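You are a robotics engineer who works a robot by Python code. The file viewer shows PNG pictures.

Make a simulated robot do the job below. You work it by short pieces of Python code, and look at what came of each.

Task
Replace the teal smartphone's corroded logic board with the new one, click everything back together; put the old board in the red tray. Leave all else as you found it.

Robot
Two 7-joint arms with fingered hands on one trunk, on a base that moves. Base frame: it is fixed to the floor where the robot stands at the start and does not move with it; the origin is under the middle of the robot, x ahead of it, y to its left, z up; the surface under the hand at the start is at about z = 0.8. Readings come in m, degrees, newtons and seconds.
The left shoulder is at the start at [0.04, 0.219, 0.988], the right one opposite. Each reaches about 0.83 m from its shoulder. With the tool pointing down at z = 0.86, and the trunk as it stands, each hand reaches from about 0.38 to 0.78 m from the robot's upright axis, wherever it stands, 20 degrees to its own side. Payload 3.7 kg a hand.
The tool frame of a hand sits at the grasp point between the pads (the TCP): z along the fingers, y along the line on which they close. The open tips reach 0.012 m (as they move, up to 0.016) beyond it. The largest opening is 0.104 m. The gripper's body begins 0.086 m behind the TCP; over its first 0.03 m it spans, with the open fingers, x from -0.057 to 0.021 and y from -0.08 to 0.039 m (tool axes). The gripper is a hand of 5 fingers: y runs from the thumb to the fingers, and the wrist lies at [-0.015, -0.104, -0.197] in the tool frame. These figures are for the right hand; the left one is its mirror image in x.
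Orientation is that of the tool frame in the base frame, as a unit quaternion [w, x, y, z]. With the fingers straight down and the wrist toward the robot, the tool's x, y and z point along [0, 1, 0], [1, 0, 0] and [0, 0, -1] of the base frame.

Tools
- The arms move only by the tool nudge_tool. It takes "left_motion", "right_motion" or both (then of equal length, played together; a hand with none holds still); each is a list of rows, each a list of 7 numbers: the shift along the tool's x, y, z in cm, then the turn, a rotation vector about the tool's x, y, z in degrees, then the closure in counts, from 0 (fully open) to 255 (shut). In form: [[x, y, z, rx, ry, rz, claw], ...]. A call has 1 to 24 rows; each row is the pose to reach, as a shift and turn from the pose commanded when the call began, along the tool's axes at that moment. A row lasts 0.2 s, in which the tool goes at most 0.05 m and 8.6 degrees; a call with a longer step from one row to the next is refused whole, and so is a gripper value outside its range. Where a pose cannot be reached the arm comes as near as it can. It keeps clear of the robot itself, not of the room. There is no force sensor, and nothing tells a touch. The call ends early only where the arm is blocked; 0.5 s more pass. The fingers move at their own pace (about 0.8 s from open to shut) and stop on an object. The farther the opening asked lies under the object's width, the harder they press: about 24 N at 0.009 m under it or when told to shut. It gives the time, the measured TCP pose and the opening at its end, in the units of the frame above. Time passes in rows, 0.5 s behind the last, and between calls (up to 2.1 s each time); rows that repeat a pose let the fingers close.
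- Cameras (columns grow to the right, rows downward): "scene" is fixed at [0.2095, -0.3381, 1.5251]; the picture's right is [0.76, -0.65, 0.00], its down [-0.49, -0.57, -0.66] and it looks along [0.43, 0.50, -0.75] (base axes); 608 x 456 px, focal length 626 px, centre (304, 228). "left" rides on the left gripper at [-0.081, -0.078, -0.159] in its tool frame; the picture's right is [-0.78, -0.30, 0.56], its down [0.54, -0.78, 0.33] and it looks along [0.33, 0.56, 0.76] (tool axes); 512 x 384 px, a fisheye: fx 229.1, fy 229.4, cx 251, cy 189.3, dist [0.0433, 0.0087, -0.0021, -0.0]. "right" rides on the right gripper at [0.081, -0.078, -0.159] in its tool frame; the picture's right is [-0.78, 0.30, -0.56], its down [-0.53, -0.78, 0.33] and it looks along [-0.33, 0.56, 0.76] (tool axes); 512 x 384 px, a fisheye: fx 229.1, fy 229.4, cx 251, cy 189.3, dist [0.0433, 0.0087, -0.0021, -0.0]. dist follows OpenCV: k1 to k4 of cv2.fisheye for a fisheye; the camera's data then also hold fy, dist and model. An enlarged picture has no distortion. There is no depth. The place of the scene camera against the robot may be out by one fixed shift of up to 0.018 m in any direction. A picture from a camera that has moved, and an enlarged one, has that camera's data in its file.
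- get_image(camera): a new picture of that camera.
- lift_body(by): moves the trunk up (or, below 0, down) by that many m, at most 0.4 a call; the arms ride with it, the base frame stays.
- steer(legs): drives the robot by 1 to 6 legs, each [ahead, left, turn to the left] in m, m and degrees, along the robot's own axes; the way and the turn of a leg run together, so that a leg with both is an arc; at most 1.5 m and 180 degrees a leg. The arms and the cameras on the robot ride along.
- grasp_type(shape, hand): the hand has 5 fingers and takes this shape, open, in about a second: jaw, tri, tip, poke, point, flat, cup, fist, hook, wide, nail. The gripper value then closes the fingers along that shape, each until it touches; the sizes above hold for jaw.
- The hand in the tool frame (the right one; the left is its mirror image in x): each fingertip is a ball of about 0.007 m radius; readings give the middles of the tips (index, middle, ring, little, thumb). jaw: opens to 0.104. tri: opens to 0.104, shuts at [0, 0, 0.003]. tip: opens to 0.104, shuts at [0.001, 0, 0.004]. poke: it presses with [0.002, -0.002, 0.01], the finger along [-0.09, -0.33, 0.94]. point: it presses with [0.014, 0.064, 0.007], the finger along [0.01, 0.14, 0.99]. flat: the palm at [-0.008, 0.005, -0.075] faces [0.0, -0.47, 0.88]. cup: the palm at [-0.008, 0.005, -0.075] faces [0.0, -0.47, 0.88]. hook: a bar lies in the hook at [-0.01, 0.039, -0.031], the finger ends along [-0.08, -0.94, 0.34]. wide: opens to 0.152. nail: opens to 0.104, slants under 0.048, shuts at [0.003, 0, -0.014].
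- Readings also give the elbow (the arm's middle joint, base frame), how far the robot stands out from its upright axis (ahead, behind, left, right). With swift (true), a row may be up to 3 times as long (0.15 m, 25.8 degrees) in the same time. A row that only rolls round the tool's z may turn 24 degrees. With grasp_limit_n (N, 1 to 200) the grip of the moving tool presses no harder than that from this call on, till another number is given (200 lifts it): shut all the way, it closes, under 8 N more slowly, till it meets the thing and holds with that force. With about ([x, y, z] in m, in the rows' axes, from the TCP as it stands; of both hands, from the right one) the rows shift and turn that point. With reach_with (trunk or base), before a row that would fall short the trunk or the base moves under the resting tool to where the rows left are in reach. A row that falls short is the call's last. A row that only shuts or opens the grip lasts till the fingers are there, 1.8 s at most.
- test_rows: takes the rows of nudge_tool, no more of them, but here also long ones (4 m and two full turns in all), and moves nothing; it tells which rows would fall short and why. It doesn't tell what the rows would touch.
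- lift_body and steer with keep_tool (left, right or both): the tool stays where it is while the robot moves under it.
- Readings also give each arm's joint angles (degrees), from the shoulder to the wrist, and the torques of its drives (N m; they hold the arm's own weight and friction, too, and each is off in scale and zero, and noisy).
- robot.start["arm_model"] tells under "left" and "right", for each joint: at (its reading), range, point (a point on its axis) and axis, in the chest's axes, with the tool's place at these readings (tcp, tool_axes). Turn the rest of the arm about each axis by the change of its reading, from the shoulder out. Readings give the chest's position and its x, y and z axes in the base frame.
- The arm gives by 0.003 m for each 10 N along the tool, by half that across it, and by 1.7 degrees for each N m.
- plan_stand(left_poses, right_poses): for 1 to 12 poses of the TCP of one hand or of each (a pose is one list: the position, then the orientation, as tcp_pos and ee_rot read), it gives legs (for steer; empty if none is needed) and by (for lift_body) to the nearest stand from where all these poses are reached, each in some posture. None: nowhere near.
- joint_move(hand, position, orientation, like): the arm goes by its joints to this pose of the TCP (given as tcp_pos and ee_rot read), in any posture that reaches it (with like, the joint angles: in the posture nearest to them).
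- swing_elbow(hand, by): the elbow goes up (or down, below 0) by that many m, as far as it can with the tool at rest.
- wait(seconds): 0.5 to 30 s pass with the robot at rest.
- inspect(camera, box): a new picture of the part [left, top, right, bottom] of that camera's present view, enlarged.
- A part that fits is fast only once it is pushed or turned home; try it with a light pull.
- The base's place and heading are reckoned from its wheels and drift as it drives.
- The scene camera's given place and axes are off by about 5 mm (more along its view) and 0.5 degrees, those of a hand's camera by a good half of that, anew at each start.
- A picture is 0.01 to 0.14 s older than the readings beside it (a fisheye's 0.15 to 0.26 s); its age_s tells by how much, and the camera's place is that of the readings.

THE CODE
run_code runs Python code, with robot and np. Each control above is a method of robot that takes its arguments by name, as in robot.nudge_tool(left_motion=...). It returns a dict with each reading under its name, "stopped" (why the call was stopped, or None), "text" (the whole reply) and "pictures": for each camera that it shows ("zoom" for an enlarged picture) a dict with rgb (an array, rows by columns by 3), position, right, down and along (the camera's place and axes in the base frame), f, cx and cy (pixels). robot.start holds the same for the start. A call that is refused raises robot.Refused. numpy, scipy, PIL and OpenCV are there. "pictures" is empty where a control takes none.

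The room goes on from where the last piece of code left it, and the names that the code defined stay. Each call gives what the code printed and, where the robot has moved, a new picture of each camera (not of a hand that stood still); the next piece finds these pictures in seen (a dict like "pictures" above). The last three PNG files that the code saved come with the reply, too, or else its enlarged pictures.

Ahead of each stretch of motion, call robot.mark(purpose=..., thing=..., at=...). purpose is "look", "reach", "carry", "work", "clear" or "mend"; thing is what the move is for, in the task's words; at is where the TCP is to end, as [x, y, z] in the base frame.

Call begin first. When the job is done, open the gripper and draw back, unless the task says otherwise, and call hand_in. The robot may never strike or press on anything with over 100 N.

Request:
begin()

```text
The code runs in /workdir/runs/start0.
time_s: 0.0
left_tcp_pos: [0.5391, 0.134, 0.9768]
left_ee_rot: [0.0, 0.707, 0.707, -0.001]
left_gripper_width: 0.1037
left_shape: jaw
left_fingertips: [[-0.0056, 0.0581, 0.0027], [0.0111, 0.0594, 0.0044], [0.0278, 0.0602, -0.0009], [0.0427, 0.0571, -0.0193], [0.0006, -0.059, 0.0023]]
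left_joint angles: [84.6, 24.8, -44.5, 95.3, 51.1, -112.5, 46.7]
left_joint torques: [15.5, -0.03, 6.46, 1.29, -0.44, 0.59, -0.05]
left_elbow: [0.3336, 0.3406, 0.9751]
right_tcp_pos: [0.4409, -0.2211, 0.9899]
right_ee_rot: [-0.001, 0.707, 0.708, -0.001]
right_gripper_width: 0.1034
right_shape: jaw
right_fingertips: [[0.0049, 0.0584, 0.0031], [-0.0106, 0.0591, 0.0037], [-0.0275, 0.0588, -0.0002], [-0.043, 0.0574, -0.0192], [0.0002, -0.0591, 0.0024]]
right_joint angles: [89.3, 48.2, -45.4, 116.3, -106.6, 112.8, -124.9]
right_joint torques: [11.35, -0.96, 5.69, -1.04, -0.68, -0.63, -0.12]
right_elbow: [0.2613, -0.446, 0.9988]
trunk travel left (down, up): [-0.225, 0.246]
robot x, y, heading: [0.0011, -0.0022, 0.0]
stands out: [0.615, 0.427, 0.416, 0.524]
chest position: [0.0018, -0.0002, 0.9876]
chest axes: [[1.0, 0.0, -0.0018], [0.0, 1.0, 0.0006], [0.0018, -0.0006, 1.0]]
at 0 s; pictures: scene, right, left
```

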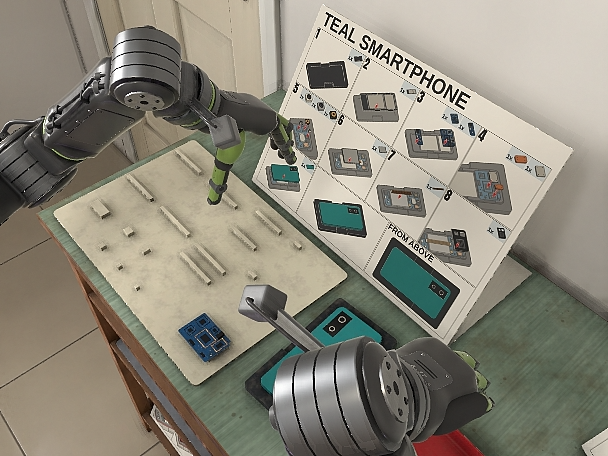

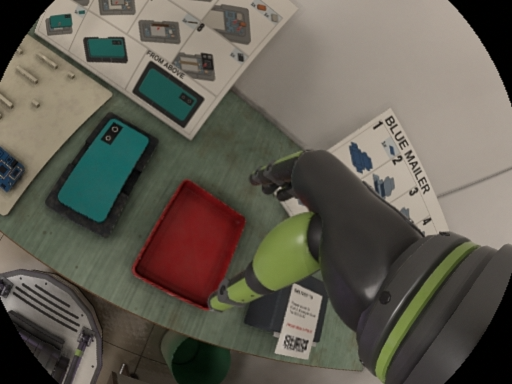

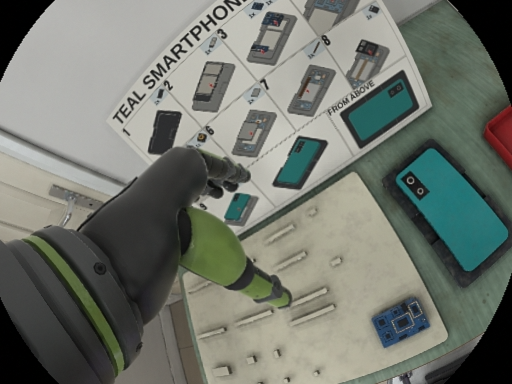

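```python
from PIL import Image
import cv2
def sv(r,name):
    p=r['pictures']['zoom']; Image.fromarray(p['rgb']).save(name); print(name,p['rgb'].shape,p['f'],p['cx'],p['cy'])
    return p
print(robot.start.keys())
for k,v in robot.start['pictures'].items(): print(k,{a:b for a,b in v.items() if a!='rgb'})
r=robot.inspect(camera='scene',box=[290,20,450,140]); sv(r,'a.png')
r=robot.inspect(camera='scene',box=[400,80,580,230]); sv(r,'b.png')
r=robot.inspect(camera='scene',box=[250,100,410,250]); sv(r,'c.png')
print(r['text'])
```

```text
dict_keys(['stopped', 'text', 'time_s', 'left_tcp_pos', 'left_ee_rot', 'left_gripper_width', 'left_shape', 'left_fingertips', 'left_joint angles', 'left_joint torques', 'left_elbow', 'right_tcp_pos', 'right_ee_rot', 'right_gripper_width', 'right_shape', 'right_fingertips', 'right_joint angles', 'right_joint torques', 'right_elbow', 'trunk travel left (down, up)', 'robot x, y, heading', 'stands out', 'chest position', 'chest axes', 'pictures', 'arm_model'])
scene {'position': array([ 0.2095, -0.3381,  1.5251]), 'right': array([ 0.7558, -0.6548,  0.    ]), 'down': array([-0.4927, -0.5687, -0.6586]), 'along': array([ 0.4313,  0.4978, -0.7525]), 'f': 626.4, 'cx': 304.0, 'cy': 228.0, 'age_s': 0.112}
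right {'position': array([ 0.3616, -0.138 ,  1.15  ]), 'right': array([ 0.2976, -0.777 ,  0.5548]), 'down': array([-0.7769, -0.5348, -0.3322]), 'along': array([ 0.5549, -0.3321, -0.7628]), 'f': 229.1, 'cx': 251.0, 'cy': 189.3, 'fy': 229.4, 'dist': array([ 0.0433,  0.0087, -0.0021, -0.    ]), 'model': 'fisheye', 'age_s': 0.164}
left {'position': array([0.461 , 0.0519, 1.1368]), 'right': array([-0.2967, -0.7757, -0.557 ]), 'down': array([-0.777 ,  0.5352, -0.3314]), 'along': array([ 0.5553,  0.3344, -0.7615]), 'f': 229.1, 'cx': 251.0, 'cy': 189.3, 'fy': 229.4, 'dist': array([ 0.0433,  0.0087, -0.0021, -0.    ]), 'model': 'fisheye', 'age_s': 0.208}
a.png (456, 608, 3) 2380.4 53.2 790.4
b.png (456, 608, 3) 1904.3 -261.4 449.9
c.png (456, 608, 3) 1904.3 225.0 389.1
3.04 times; it has an f, cx and cy of its own
at 0 s; pictures: a.png, b.png, c.png
```

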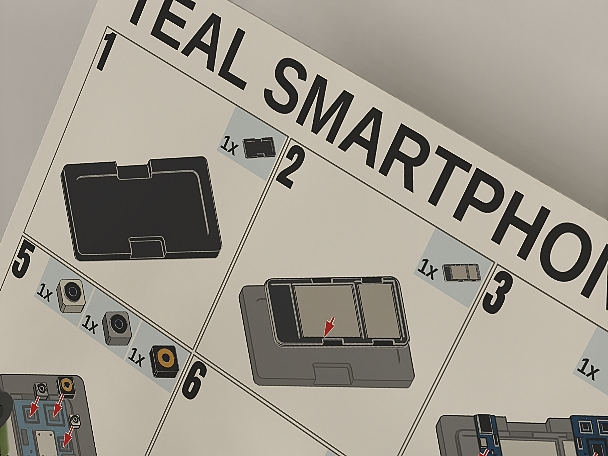

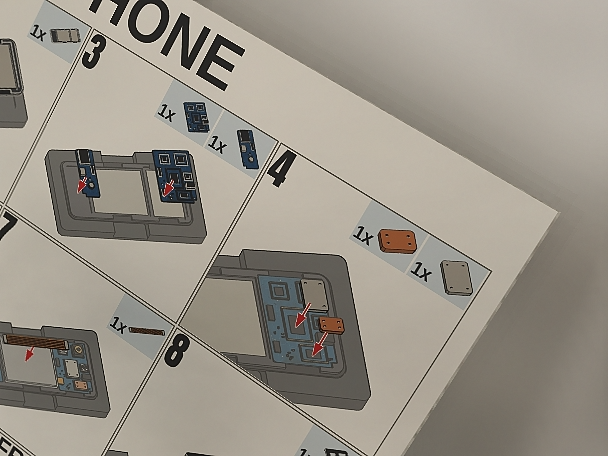

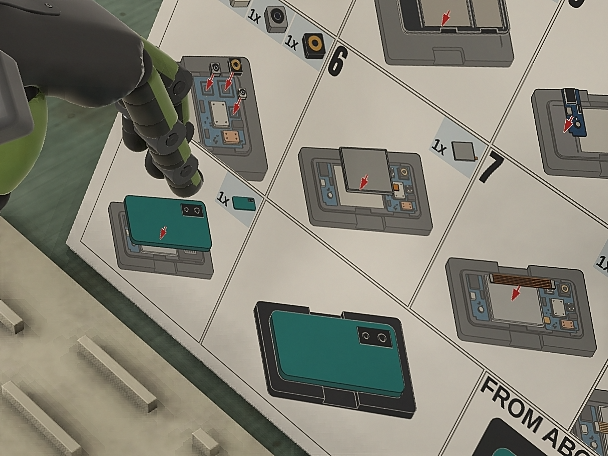

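```python
r=robot.inspect(camera='scene',box=[400,105,490,172]); sv(r,'a.png')
r=robot.inspect(camera='scene',box=[455,145,555,220]); sv(r,'b.png')
r=robot.inspect(camera='scene',box=[415,205,515,280]); sv(r,'c.png')
```

```text
a.png (456, 608, 3) 4231.8 -648.5 832.6
b.png (456, 608, 3) 3808.7 -918.1 504.6
c.png (456, 608, 3) 3808.7 -674.9 139.8
at 0 s; pictures: a.png, b.png, c.png
```

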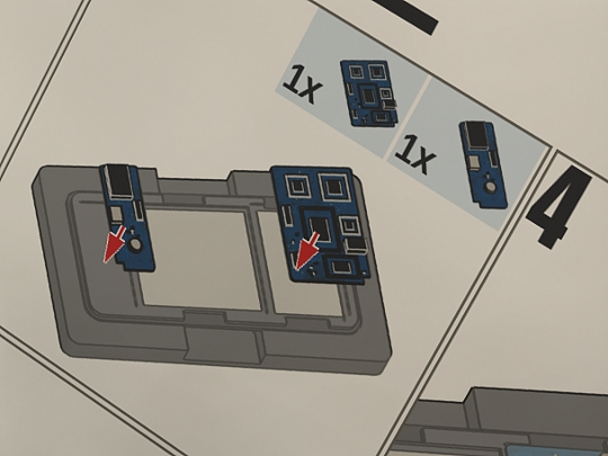

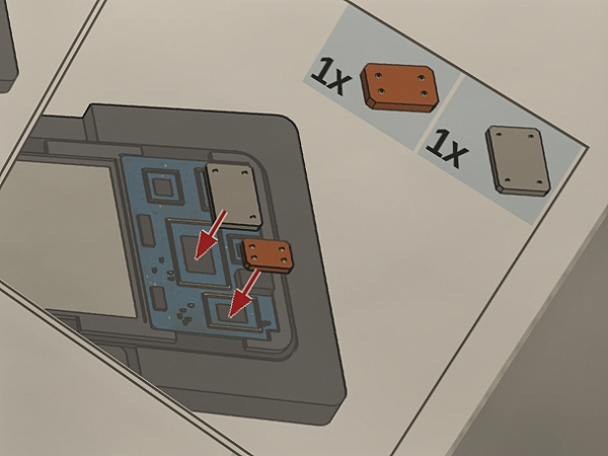

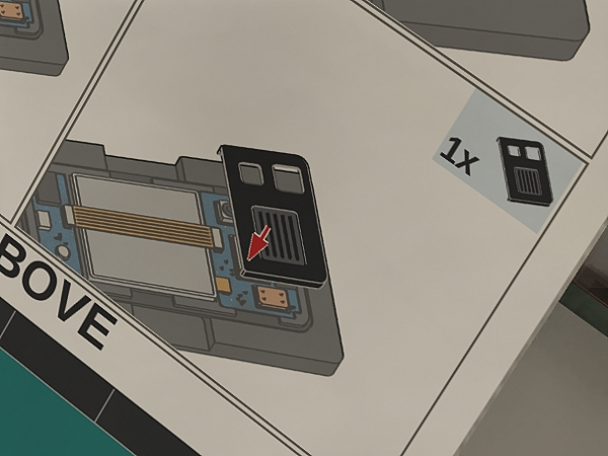

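```python
r=robot.inspect(camera='scene',box=[270,90,365,165]); sv(r,'a.png')
r=robot.inspect(camera='scene',box=[315,125,400,190]); sv(r,'b.png')
r=robot.inspect(camera='scene',box=[365,165,455,232]); sv(r,'c.png')
```

```text
a.png (456, 608, 3) 3808.7 221.9 839.0
b.png (456, 608, 3) 4394.6 -71.3 722.6
c.png (456, 608, 3) 4231.8 -412.1 427.3
at 0 s; pictures: a.png, b.png, c.png
```

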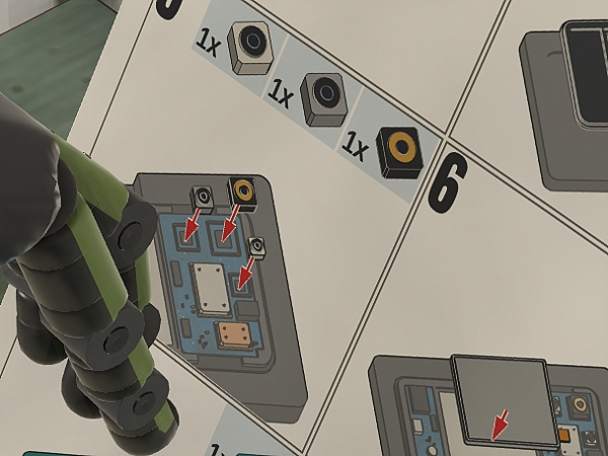

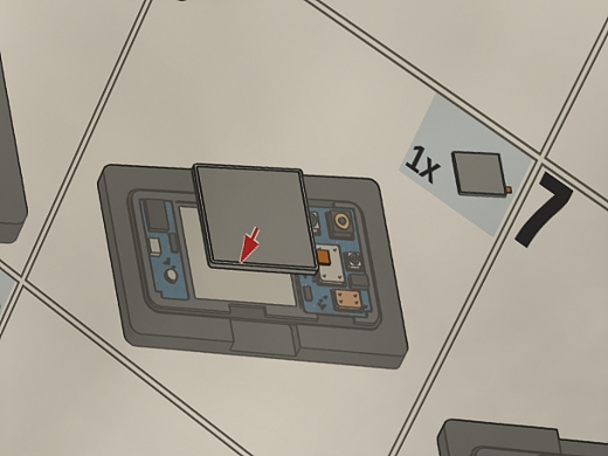

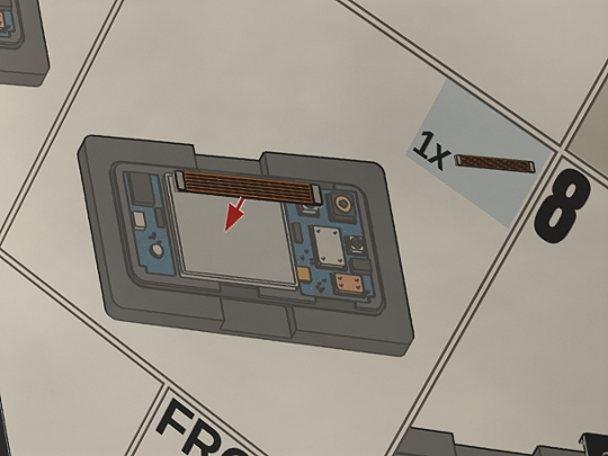

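```python
r=robot.inspect(camera='scene',box=[160,300,255,372]); sv(r,'a.png')
r=robot.inspect(camera='right',box=[30,100,200,240]); sv(r,'b.png')
r=robot.inspect(camera='scene',box=[40,130,360,390]); sv(r,'c.png')
```

```text
a.png (456, 608, 3) 3967.4 915.2 -456.0
b.png (512, 512, 3) 429.6 609.0 312.0
c.png (456, 608, 3) 1098.7 486.4 171.9
at 0 s; pictures: a.png, b.png, c.png
```

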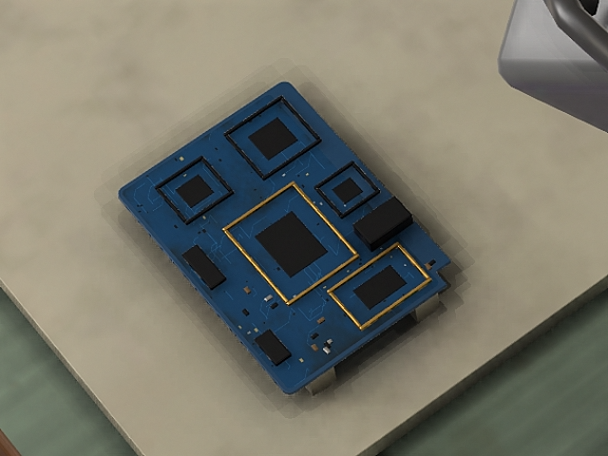

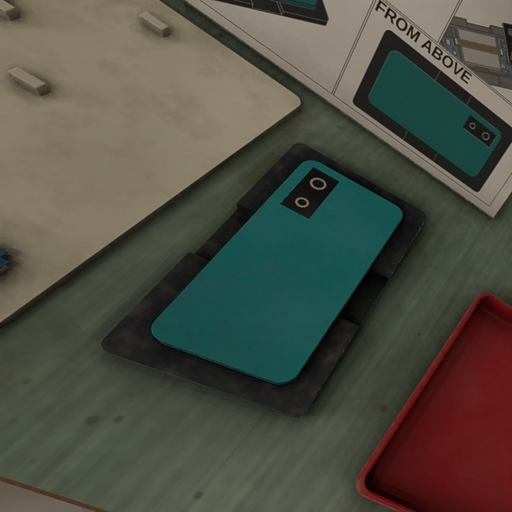

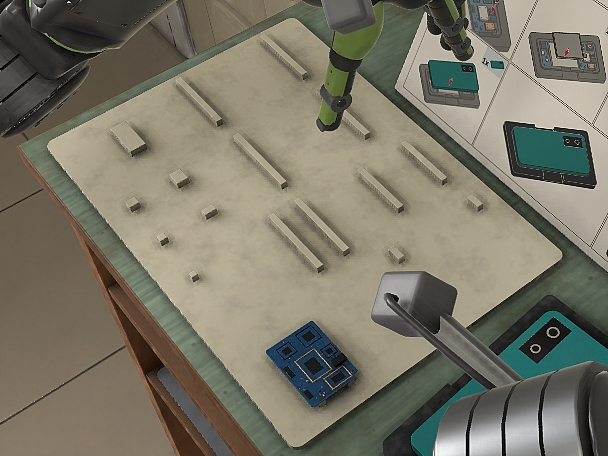

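```python
from scipy.spatial.transform import Rotation as Rot
from scipy.optimize import least_squares
np.set_printoptions(precision=4,suppress=True,linewidth=160)
def camR(p):
    R=np.stack([p['right'],p['down'],p['along']],1).astype(float)
    u,s,vt=np.linalg.svd(R); return u@vt
def proj(p,P):
    P=np.asarray(P,float); X=(P-p['position'])@camR(p)
    if p.get('model')=='fisheye':
        r=np.hypot(X[...,0],X[...,1]); th=np.arctan2(r,X[...,2]); k=p['dist']
        td=th*(1+k[0]*th**2+k[1]*th**4+k[2]*th**6+k[3]*th**8); s=td/np.maximum(r,1e-12)
        return np.stack([p['f']*X[...,0]*s+p['cx'],p['fy']*X[...,1]*s+p['cy']],-1)
    return np.stack([p['f']*X[...,0]/X[...,2]+p['cx'],p['f']*X[...,1]/X[...,2]+p['cy']],-1)
def ray(p,uv):
    u,v=uv
    if p.get('model')=='fisheye':
        a=(u-p['cx'])/p['f']; b=(v-p['cy'])/p['fy']; td=np.hypot(a,b); th=td; k=p['dist']
        for _ in range(20): th=td/(1+k[0]*th**2+k[1]*th**4+k[2]*th**6+k[3]*th**8)
        d=np.array([a/td*np.sin(th),b/td*np.sin(th),np.cos(th)])
    else:
        d=np.array([(u-p['cx'])/p['f'],(v-p['cy'])/p['f'],1.0]); d/=np.linalg.norm(d)
    return camR(p)@d
def onz(p,uv,z):
    d=ray(p,uv); return p['position']+d*(z-p['position'][2])/d[2]
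def tri(obs):
    A=np.zeros((3,3));b=np.zeros(3)
    for p,uv in obs:
        d=ray(p,uv);M=np.eye(3)-np.outer(d,d);A+=M;b+=M@p['position']
    X=np.linalg.solve(A,b)
    return X,[np.linalg.norm(np.cross(X-p['position'],ray(p,uv))) for p,uv in obs]
def ortho(p,xr,yr,z,res,grid=None,gain=1.0):
    # image up = +x, image left = +y
    xs=np.arange(xr[1],xr[0],-res); ys=np.arange(yr[1],yr[0],-res)
    Y,X=np.meshgrid(ys,xs); P=np.stack([X,Y,np.full_like(X,z)],-1)
    uv=proj(p,P).astype(np.float32)
    im=cv2.remap(p['rgb'],uv[...,0]-0.5*0,uv[...,1]-0.5*0,cv2.INTER_CUBIC)
    im=np.clip(im.astype(float)*gain,0,255).astype(np.uint8)
    if grid:
        for x in np.arange(np.ceil(xr[0]/grid)*grid,xr[1],grid):
            r=int(round((xr[1]-x)/res)); cv2.line(im,(0,r),(8,r),(255,255,0),1); cv2.putText(im,'%.3f'%x,(10,r+4),0,0.35,(255,255,0),1)
        for y in np.arange(np.ceil(yr[0]/grid)*grid,yr[1],grid):
            c=int(round((yr[1]-y)/res)); cv2.line(im,(c,0),(c,8),(255,255,0),1); cv2.putText(im,'%.3f'%y,(c-16,20),0,0.35,(255,255,0),1)
    return im
def save(im,n): Image.fromarray(im).save(n)
def zoom(cam,box): return robot.inspect(camera=cam,box=[int(round(b)) for b in box])['pictures']['zoom']
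S0=robot.start['pictures']
zs=zoom('scene',[40,130,420,415]); zl=zoom('left',[170,130,512,384]); zr=zoom('right',[0,60,260,320])
print({a:b for a,b in zl.items() if a!='rgb'})
save(ortho(zs,(0.33,0.72),(-0.25,0.45),0.80,0.0007,0.05),'a.png')
save(ortho(S0['left'],(0.33,0.72),(-0.25,0.45),0.80,0.0007,0.05),'b.png')
save(ortho(S0['right'],(0.33,0.72),(-0.45,0.25),0.80,0.0007,0.05,1.5),'c.png')
print(robot.start['arm_model'])
```

```text
{'position': array([0.461 , 0.0519, 1.1368]), 'right': array([-0.2967, -0.7757, -0.557 ]), 'down': array([-0.777 ,  0.5352, -0.3314]), 'along': array([ 0.5553,  0.3344, -0.7615]), 'f': 195.8, 'cx': 91.9, 'cy': 91.9, 'age_s': 0.208}
{'left': {'at': [84.59, 24.82, -44.52, 95.3, 51.14, -112.49, 46.71], 'range': [[-66.0, 170.0], [-23.0, 147.0], [-147.0, 147.0], [2.0, 144.0], [-164.0, 164.0], [-115.0, 115.0], [-172.0, 172.0]], 'point': [[0.0383, 0.1512, 0.0006], [0.0383, 0.2197, 0.0005], [0.1243, 0.2596, -0.0075], [0.3321, 0.3401, -0.0125], [0.3765, 0.2843, 0.0515], [0.431, 0.1505, 0.1885], [0.4642, 0.1505, 0.1447]], 'axis': [[0.0, -1.0, 0.0006], [0.0925, 0.0006, 0.9957], [-0.9037, -0.4197, 0.0842], [0.2332, -0.6475, -0.7255], [-0.274, 0.6721, -0.6879], [-0.5803, -0.686, -0.439], [-0.6037, 0.0006, 0.7972]], 'slides': [False, False, False, False, False, False, False], 'tcp': [0.5359, 0.1354, -0.0085], 'tool_axes': [[0.0001, 1.0, -0.0006], [1.0, -0.0001, 0.0024], [0.0024, -0.0006, -1.0]]}, 'right': {'at': [89.32, 48.2, -45.41, 116.3, -106.6, 112.79, -124.93], 'range': [[-66.0, 170.0], [-23.0, 147.0], [-147.0, 147.0], [2.0, 144.0], [-164.0, 164.0], [-115.0, 115.0], [-172.0, 172.0]], 'point': [[0.0383, -0.1501, 0.0007], [0.0383, -0.2186, 0.0008], [0.1017, -0.2895, 0.0002], [0.2605, -0.4455, 0.0127], [0.2947, -0.3838, 0.0775], [0.3319, -0.2333, 0.2024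], [0.3651, -0.2333, 0.1585]], 'axis': [[0.0, -1.0, 0.0006], [-0.0101, -0.0006, -0.9999], [0.6665, -0.7455, -0.0063], [-0.5161, -0.4676, 0.7176], [0.1869, 0.7562, 0.6271], [-0.6535, 0.5723, -0.4953], [0.6038, -0.0004, -0.7971]], 'slides': [False, False, False, False, False, False, False], 'tcp': [0.4368, -0.2184, 0.0054], 'tool_axes': [[-0.0001, 1.0, -0.0005], [1.0, 0.0001, 0.0025], [0.0025, -0.0005, -1.0]]}}
at 0 s; pictures: a.png, b.png, c.png
```

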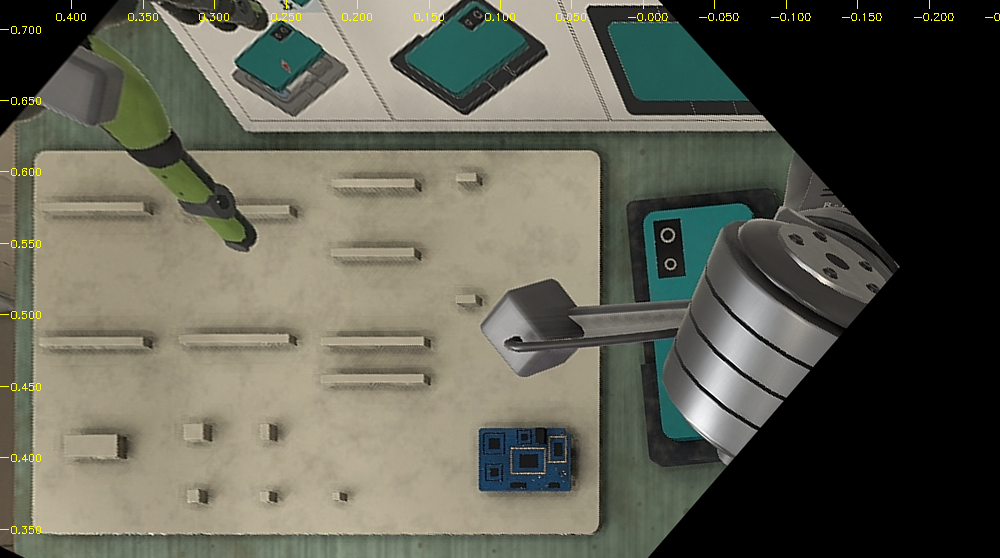

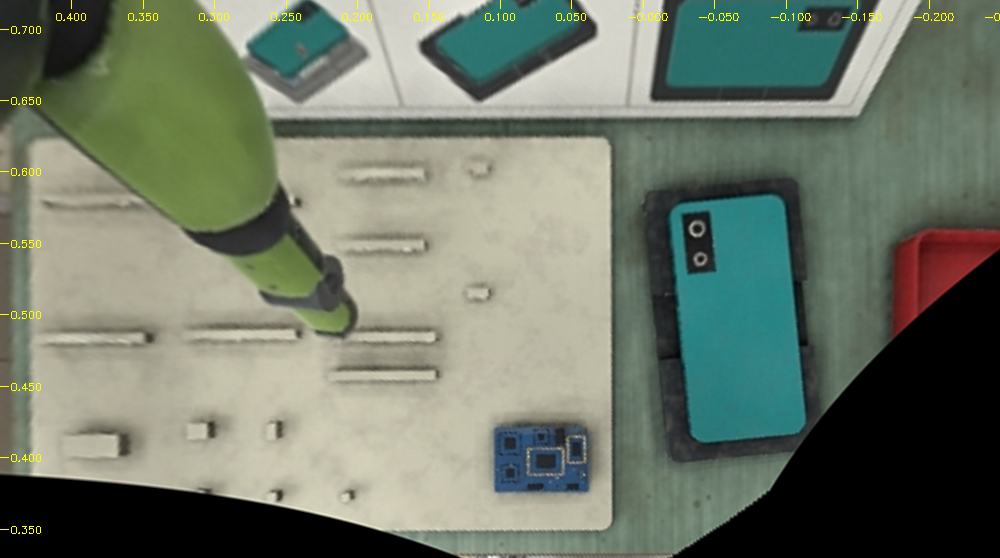

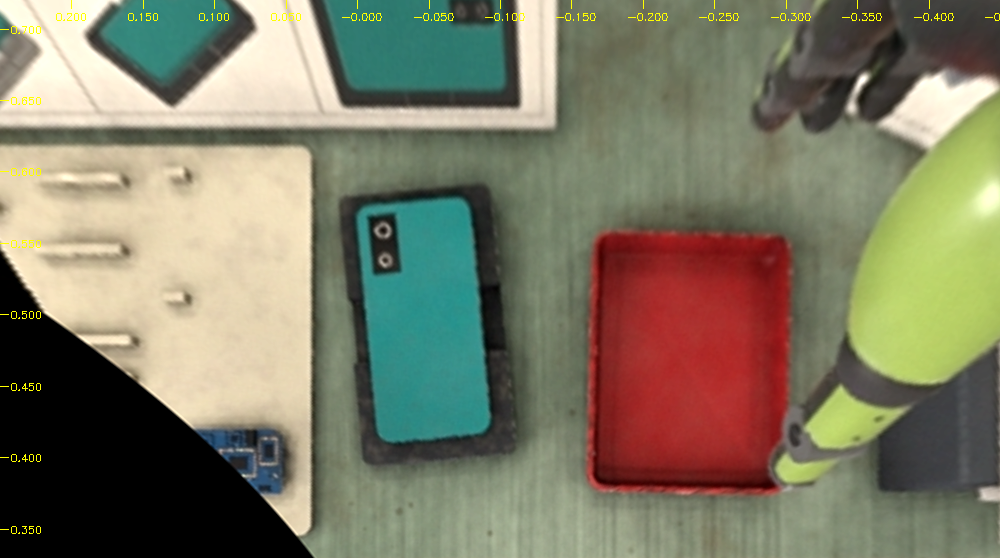

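```python
zl1=zoom('left',[385,135,512,290]); zr1=zoom('right',[40,105,165,240]); zs1=zoom('scene',[290,290,400,372])
save(zl1['rgb'],'a.png'); save(np.clip(zr1['rgb']*1.6,0,255).astype(np.uint8),'b.png'); save(zs1['rgb'],'c.png')
for z in (zl1,zr1,zs1): print(z['rgb'].shape,z['f'],z['cx'],z['cy'])
```

```text
(512, 512, 3) 201.5 79.7 79.7
(512, 512, 3) 565.8 733.5 317.3
(456, 608, 3) 3462.4 77.4 -341.3
at 0 s; pictures: a.png, b.png, c.png
```

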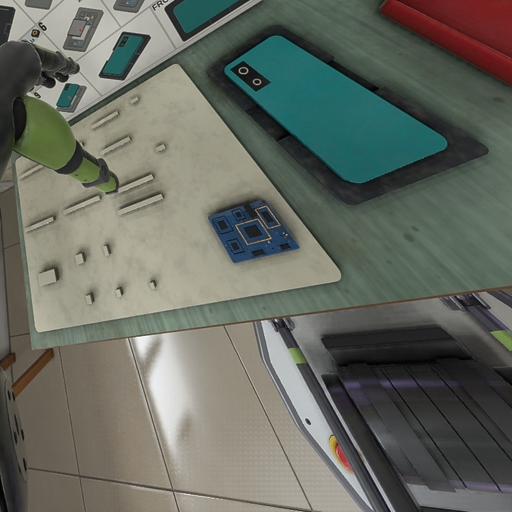

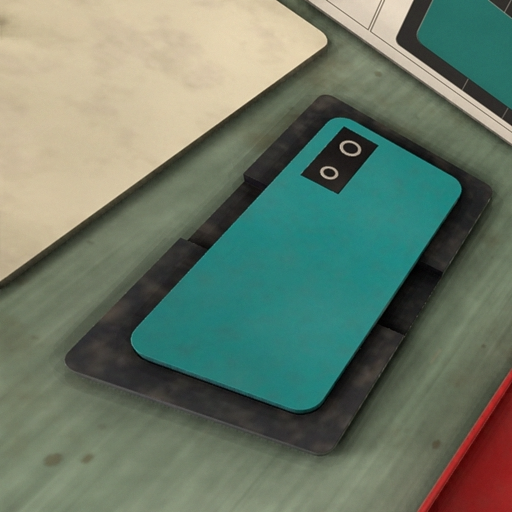

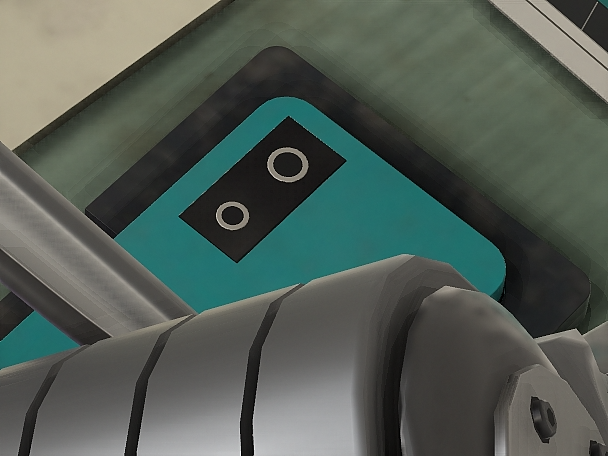

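```python
cur=dict(S0)
def zat(cam,P,h,p=None):
    p=p or cur[cam]; P=np.array(P,float)
    uv=proj(p,P); d=np.linalg.norm(P-p['position']); s=p['f']*h/d
    W,H=(608,456) if cam=='scene' else (512,384)
    s=max(s,4)
    sx=s*(4/3 if cam=='scene' else 1)
    b=[max(0,uv[0]-sx),max(0,uv[1]-s),min(W,uv[0]+sx),min(H,uv[1]+s)]
    return zoom(cam,b)
def tile(ims,n=None):
    h=max(i.shape[0] for i in ims)
    ims=[np.pad(i,((0,h-i.shape[0]),(0,4),(0,0))) for i in ims]
    if n is None: return np.concatenate(ims,1)
    rows=[np.concatenate(ims[i:i+n],1) for i in range(0,len(ims),n)]
    w=max(r.shape[1] for r in rows)
    return np.concatenate([np.pad(r,((0,4),(0,w-r.shape[1]),(0,0))) for r in rows],0)
def g(im,k): return np.clip(im.astype(float)*k,0,255).astype(np.uint8)
Z={}
for c in ('left','right','scene'):
    Z[c,'lens']=zat(c,[0.545,-0.022,0.82],0.03)
    Z[c,'nb']=zat(c,[0.395,0.075,0.815],0.045)
    print(c,Z[c,'lens']['f'],Z[c,'nb']['f'])
save(tile([ortho(Z[c,'lens'],(0.51,0.58),(-0.06,0.01),0.82,0.00015,0.01,1.4) for c in ('left','right','scene')]),'a.png')
save(tile([ortho(Z[c,'nb'],(0.355,0.435),(0.03,0.125),0.815,0.0002,0.01,1.4) for c in ('left','right','scene')]),'b.png')
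```

```text
left 1847.2 847.4
right 1910.0 1335.7
scene 6347.8 4279.4
at 0 s; pictures: a.png, b.png
```

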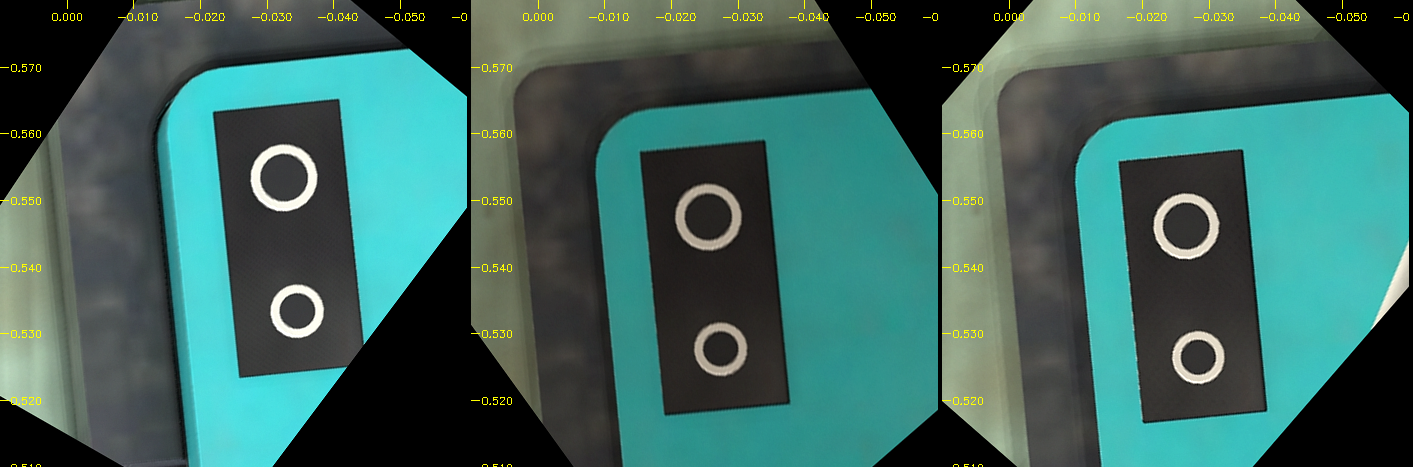

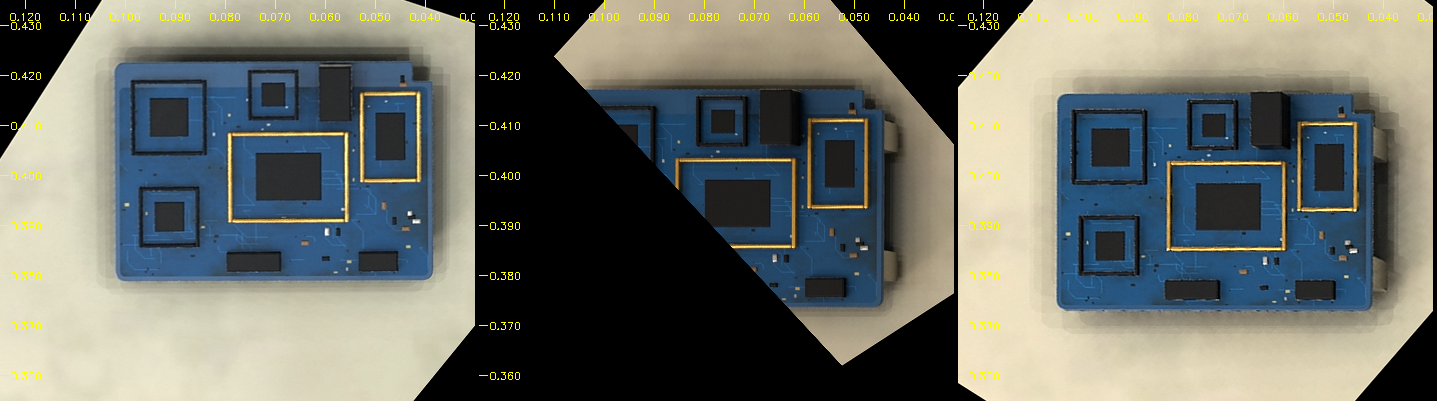

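```python
a=zoom('scene',[348,85,408,130]); b=zoom('scene',[305,195,375,247]); c=zoom('scene',[262,158,312,196]); d=zoom('scene',[365,228,470,330])
save(tile([a['rgb'],b['rgb'],c['rgb'],d['rgb']],2),'a.png')
ims=[]
for box in ([185,55,240,115],[240,5,300,70],[285,60,340,120],[340,35,395,90],[228,105,283,160],[295,0,365,40]):
    ims.append(zoom('left',box)['rgb'])
save(tile(ims,3),'b.png')
n1=zat('right',[0.495,-0.093,0.815],0.03); n2=zat('left',[0.49,-0.012,0.815],0.03); n3=zat('right',[0.41,-0.06,0.815],0.05)
save(tile([g(n1['rgb'],2.5),g(n2['rgb'],1.8),g(n3['rgb'],2.5)]),'c.png')
```

```text
at 0 s; pictures: a.png, b.png, c.png
```

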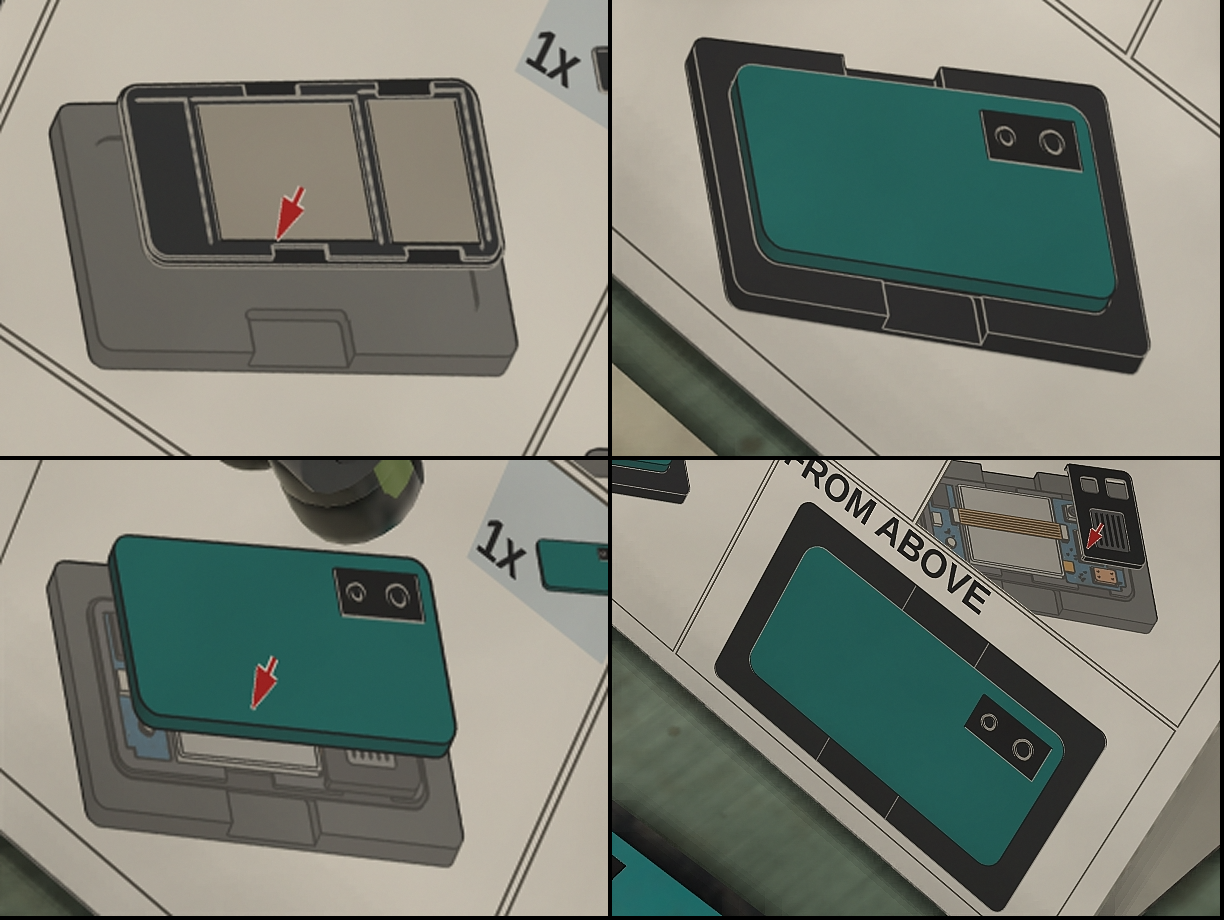

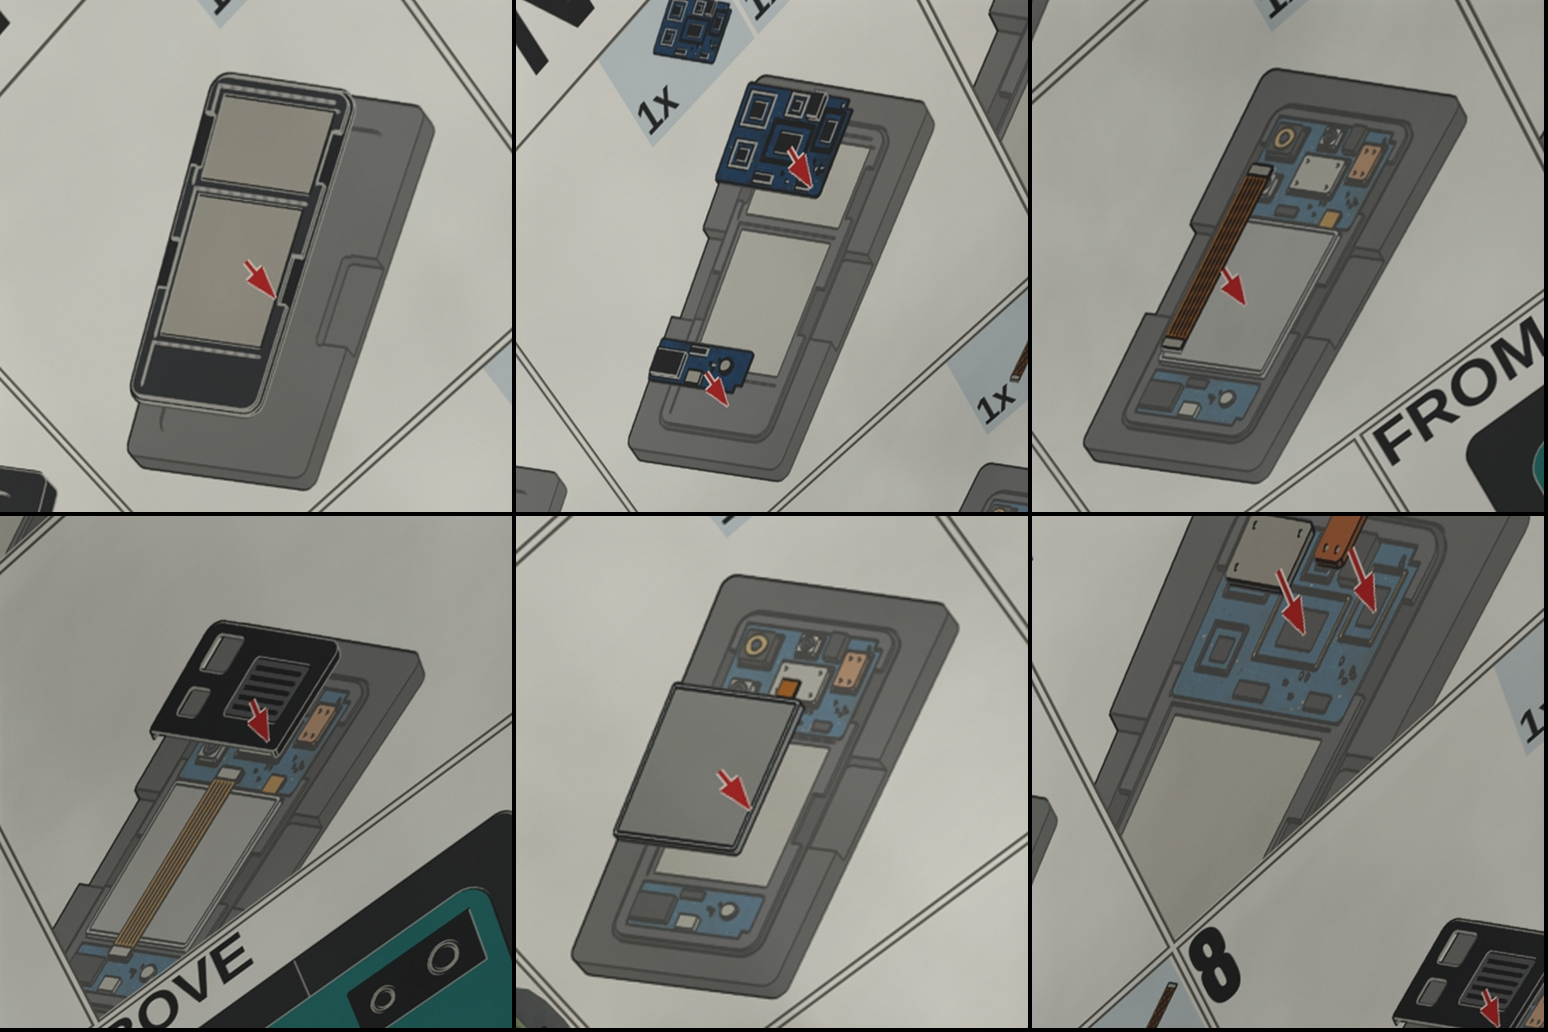

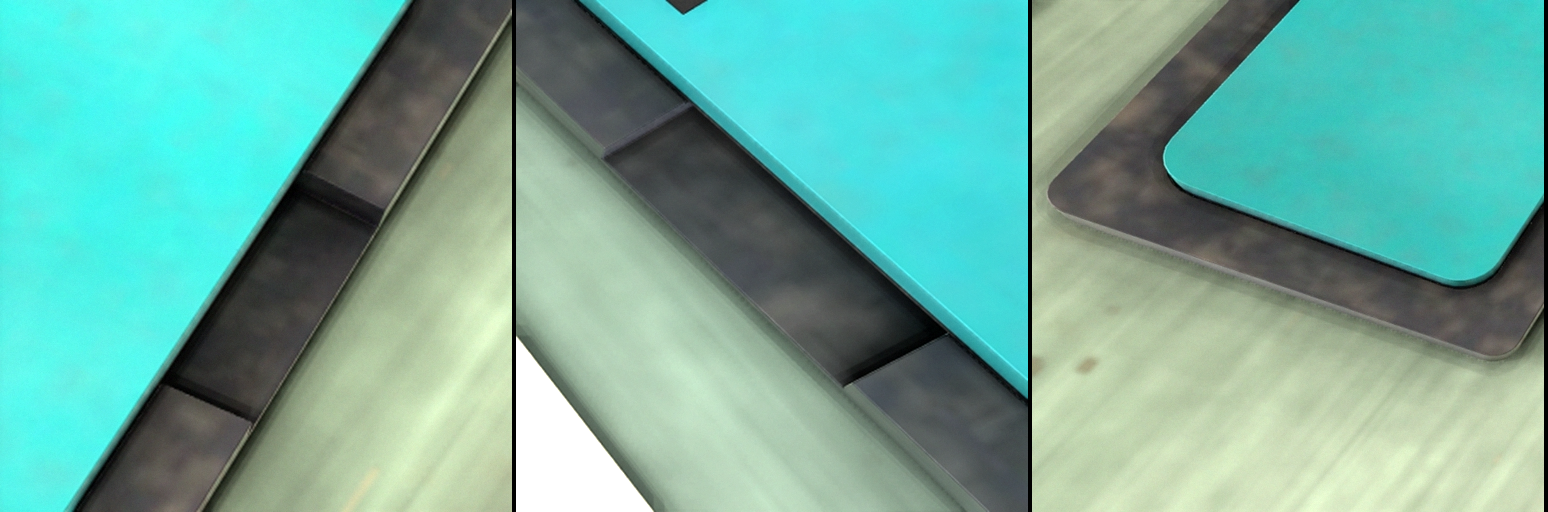

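```python
def qR(q): return Rot.from_quat([q[1],q[2],q[3],q[0]]).as_matrix()
def Rq(R):
    x,y,z,w=Rot.from_matrix(R).as_quat(); return [w,x,y,z]
def Rdown(yaw):  # yaw: direction of tool y in the base frame, degrees
    a=np.radians(yaw); y=np.array([np.cos(a),np.sin(a),0]); z=np.array([0,0,-1.]); return np.stack([np.cross(y,z),y,z],1)
st=robot.start
pL=np.array(st['left_tcp_pos']);RL=qR(st['left_ee_rot'])
tips=[pL+RL@np.array(t) for t in st['left_fingertips']]
a=zat('scene',tips[4]+[0,0,0.01],0.03); b=zat('scene',tips[1]+[0,0,0.01],0.04); c=zat('left',tips[4],0.02); d=zat('left',tips[1],0.035)
out=[]
for z in (a,b,c,d):
    im=g(z['rgb'],1.6).copy()
    for t in tips:
        u=proj(z,t); r=z['f']*0.007/((t-z['position'])@z['along']); cv2.circle(im,(int(u[0]),int(u[1])),int(r),(255,0,0),1)
    out.append(im)
save(tile(out,2),'a.png')
def row(p0,R0,p,R,c): return list((R0.T@(np.array(p)-p0))*100)+list(np.degrees(Rot.from_matrix(R0.T@R).as_rotvec()))+[c]
for name,p,yaw in [('phone',[0.49,-0.055,0.82],-85),('board',[0.54,-0.05,0.82],-85),('board0',[0.54,-0.05,0.82],5),('railB',[0.53,0.28,0.82],-90),('railA',[0.53,0.38,0.82],-90),('camI',[0.373,0.31,0.82],-90),('camI0',[0.373,0.31,0.82],0),('camK0',[0.373,0.21,0.82],0),('nb',[0.40,0.07,0.82],-90),('tray',[0.465,-0.23,0.83],-85)]:
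    r=robot.test_rows(left_motion=[row(pL,RL,np.array(p)+[0,0,0.08],Rdown(yaw),0),row(pL,RL,p,Rdown(yaw),0)]); print(name,r['text'][:300])
```

```text
phone every row is in reach
left fingertips at the last pose, as now bent (base frame): [[0.488, -0.112, 0.818], [0.506, -0.112, 0.817], [0.523, -0.111, 0.821], [0.537, -0.107, 0.84], [0.484, 0.005, 0.819]]
board every row is in reach
left fingertips at the last pose, as now bent (base frame): [[0.538, -0.107, 0.818], [0.556, -0.107, 0.817], [0.573, -0.106, 0.821], [0.587, -0.102, 0.84], [0.534, 0.01, 0.819]]
board0 every row is in reach
left fingertips at the last pose, as now bent (base frame): [[0.598, -0.05, 0.818], [0.597, -0.033, 0.817], [0.597, -0.016, 0.821], [0.592, -0.001, 0.84], [0.481, -0.054, 0.819]]
railB every row is in reach
left fingertips at the last pose, as now bent (base frame): [[0.523, 0.223, 0.818], [0.54, 0.222, 0.817], [0.557, 0.221, 0.821], [0.572, 0.224, 0.84], [0.529, 0.34, 0.819]]
railA every row is in reach
left fingertips at the last pose, as now bent (base frame): [[0.523, 0.323, 0.818], [0.54, 0.322, 0.817], [0.557, 0.321, 0.821], [0.572, 0.324, 0.84], [0.529, 0.44, 0.819]]
camI every row is in reach
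left fingertips at the last pose, as now bent (base frame): [[0.366, 0.253, 0.818], [0.383, 0.252, 0.817], [0.4, 0.251, 0.821], [0.415, 0.254, 0.84], [0.372, 0.37, 0.819]]
camI0 every row is in reach
left fingertips at the last pose, as now bent (base frame): [[0.43, 0.305, 0.818], [0.431, 0.322, 0.817], [0.432, 0.339, 0.821], [0.429, 0.354, 0.84], [0.313, 0.311, 0.819]]
camK0 every row is in reach
left fingertips at the last pose, as now bent (base frame): [[0.43, 0.205, 0.818], [0.431, 0.222, 0.817], [0.432, 0.239, 0.821], [0.429, 0.254, 0.84], [0.313, 0.211, 0.819]]
nb every row is in reach
left fingertips at the last pose, as now bent (base frame): [[0.393, 0.013, 0.818], [0.41, 0.012, 0.817], [0.427, 0.011, 0.821], [0.442, 0.014, 0.84], [0.399, 0.13, 0.819]]
tray every row is in reach
left fingertips at the last pose, as now bent (base frame): [[0.463, -0.287, 0.827], [0.48, -0.287, 0.826], [0.498, -0.286, 0.83], [0.512, -0.282, 0.849], [0.459, -0.17, 0.829]]
at 0 s; pictures: scene, a.png
```

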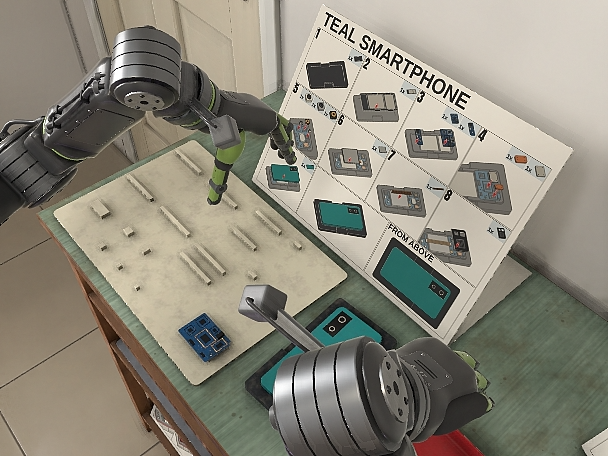

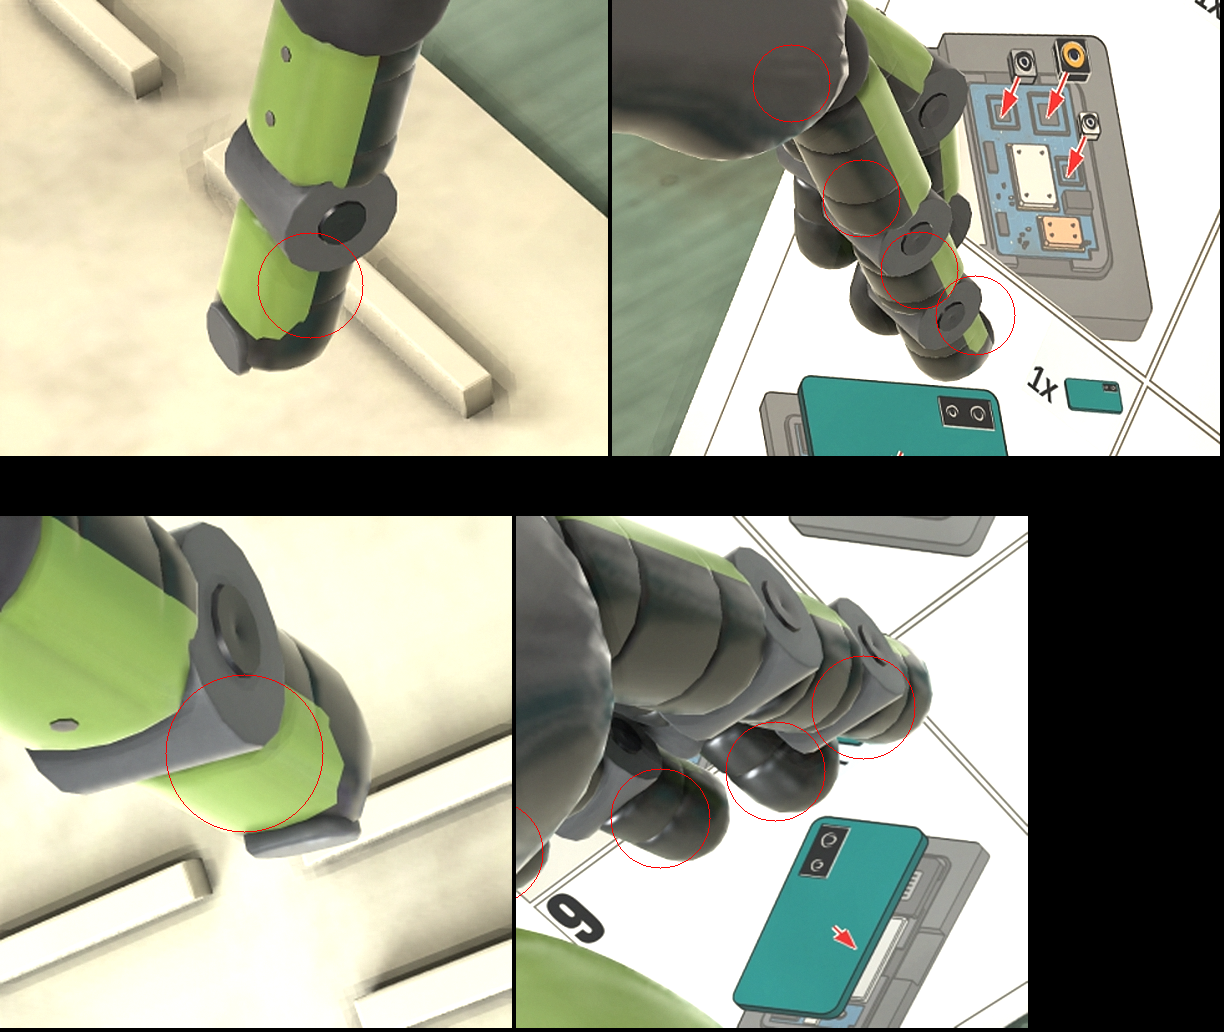

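```python
import time,pickle
from scipy.spatial.transform import Slerp
class View:
    def __init__(s,cam,base,rd=None):
        s.cam=cam; s.base=base; s.tiles=[]; s.p0=np.array(base['position'],float); s.R0=camR(base); s.p=s.p0.copy(); s.R=s.R0.copy(); s.rd=rd
    def T(s,t):
        d=dict(t); d['position']=s.p; d['right'],d['down'],d['along']=s.R[:,0],s.R[:,1],s.R[:,2]; return d
    def cover(s,pts,size=85):
        W,H=(608,456) if s.cam=='scene' else (512,384)
        uv=proj(s.T(s.base),np.array(pts,float)); lo=np.maximum(uv.min(0)-2,0); hi=np.minimum(uv.max(0)+2,[W,H])
        sx,sy=(size*4/3,size) if s.cam=='scene' else (size,size)
        if (hi<=lo).any(): return
        nx=int(np.ceil((hi[0]-lo[0])/sx)); ny=int(np.ceil((hi[1]-lo[1])/sy))
        for i in range(nx):
            for j in range(ny):
                b=[lo[0]+(hi[0]-lo[0])*i/nx-1,lo[1]+(hi[1]-lo[1])*j/ny-1,lo[0]+(hi[0]-lo[0])*(i+1)/nx+1,lo[1]+(hi[1]-lo[1])*(j+1)/ny+1]
                b=[max(0,b[0]),max(0,b[1]),min(W,b[2]),min(H,b[3])]
                if not ((uv[:,0]>b[0]-6)&(uv[:,0]<b[2]+6)&(uv[:,1]>b[1]-6)&(uv[:,1]<b[3]+6)).any(): continue
                try: s.tiles.append(zoom(s.cam,b))
                except robot.Refused as e: pass
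    def area(s,xr,yr,z=0.82,size=85):
        X,Y=np.meshgrid(np.linspace(*xr,30),np.linspace(*yr,30)); s.cover(np.stack([X.ravel(),Y.ravel(),np.full(X.size,z)],1),size)
    def sample(s,P):
        out=None; best=np.zeros(P.shape[:-1])
        front=((P-s.p)@s.R[:,2])>0.01
        for k,t in enumerate([s.base]+s.tiles):
            uv=proj(s.T(t),P).astype(np.float32); h,w=t['rgb'].shape[:2]
            ok=(uv[...,0]>1)&(uv[...,0]<w-2)&(uv[...,1]>1)&(uv[...,1]<h-2)&front&(t['f']*(1+k*1e-6)>best)
            if k==0: out=np.zeros(P.shape[:-1]+(3,),np.uint8)
            if not ok.any(): continue
            im=cv2.remap(t['rgb'],uv[...,0]-PO,uv[...,1]-PO,cv2.INTER_CUBIC); out[ok]=im[ok]; best[ok]=t['f'] if k else 1
        return out
    def dirof(s,P):
        d=(np.asarray(P)-s.p)@s.R; return d/np.linalg.norm(d,axis=-1,keepdims=True)
PO=0.5
def gridP(xr,yr,z,res,F=None):
    xs=np.arange(xr[1],xr[0],-res); ys=np.arange(yr[1],yr[0],-res); Y,X=np.meshgrid(ys,xs); P=np.stack([X,Y,np.full_like(X,z)],-1)
    return P if F is None else P@F[1].T+F[0]
def vo(v,xr,yr,z,res,grid=None,gain=1.0,F=None,gam=1.0):
    im=v.sample(gridP(xr,yr,z,res,F)); im=np.clip((im/255.)**gam*255*gain,0,255).astype(np.uint8)
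    if grid:
        for x in np.arange(np.ceil(xr[0]/grid)*grid,xr[1],grid):
            r=int(round((xr[1]-x)/res)); cv2.line(im,(0,r),(8,r),(255,255,0),1); cv2.putText(im,'%d'%round(x*1000),(10,r+4),0,0.35,(255,255,0),1)
        for y in np.arange(np.ceil(yr[0]/grid)*grid,yr[1],grid):
            c=int(round((yr[1]-y)/res)); cv2.line(im,(c,0),(c,8),(255,255,0),1); cv2.putText(im,'%d'%round(y*1000),(c-10,20),0,0.35,(255,255,0),1)
    return im
cmd={'left':[np.array(st['left_tcp_pos']),Rdown(0),0.],'right':[np.array(st['right_tcp_pos']),Rdown(0),0.]}
last=dict(st); LOG=[]
def snap(cam):
    r=robot.get_image(camera=cam); return View(cam,r['pictures'][cam],{k:v for k,v in last.items() if k!='pictures'})
t0=time.time()
V={}
for c in ('left','right','scene'):
    v=snap(c); v.area((0.33,0.64),(-0.32,0.44),0.81,70); V[c+'0']=v; print(c,len(v.tiles),time.time()-t0)
save(np.concatenate([vo(V[c+'0'],(0.33,0.64),(-0.32,0.44),0.815,0.0007,0.05) for c in ('left','right')],0),'a.png')
```

```text
left 21 18.983250617980957
right 18 35.19976997375488
scene 22 48.913432359695435
at 0 s; pictures: a.png
```

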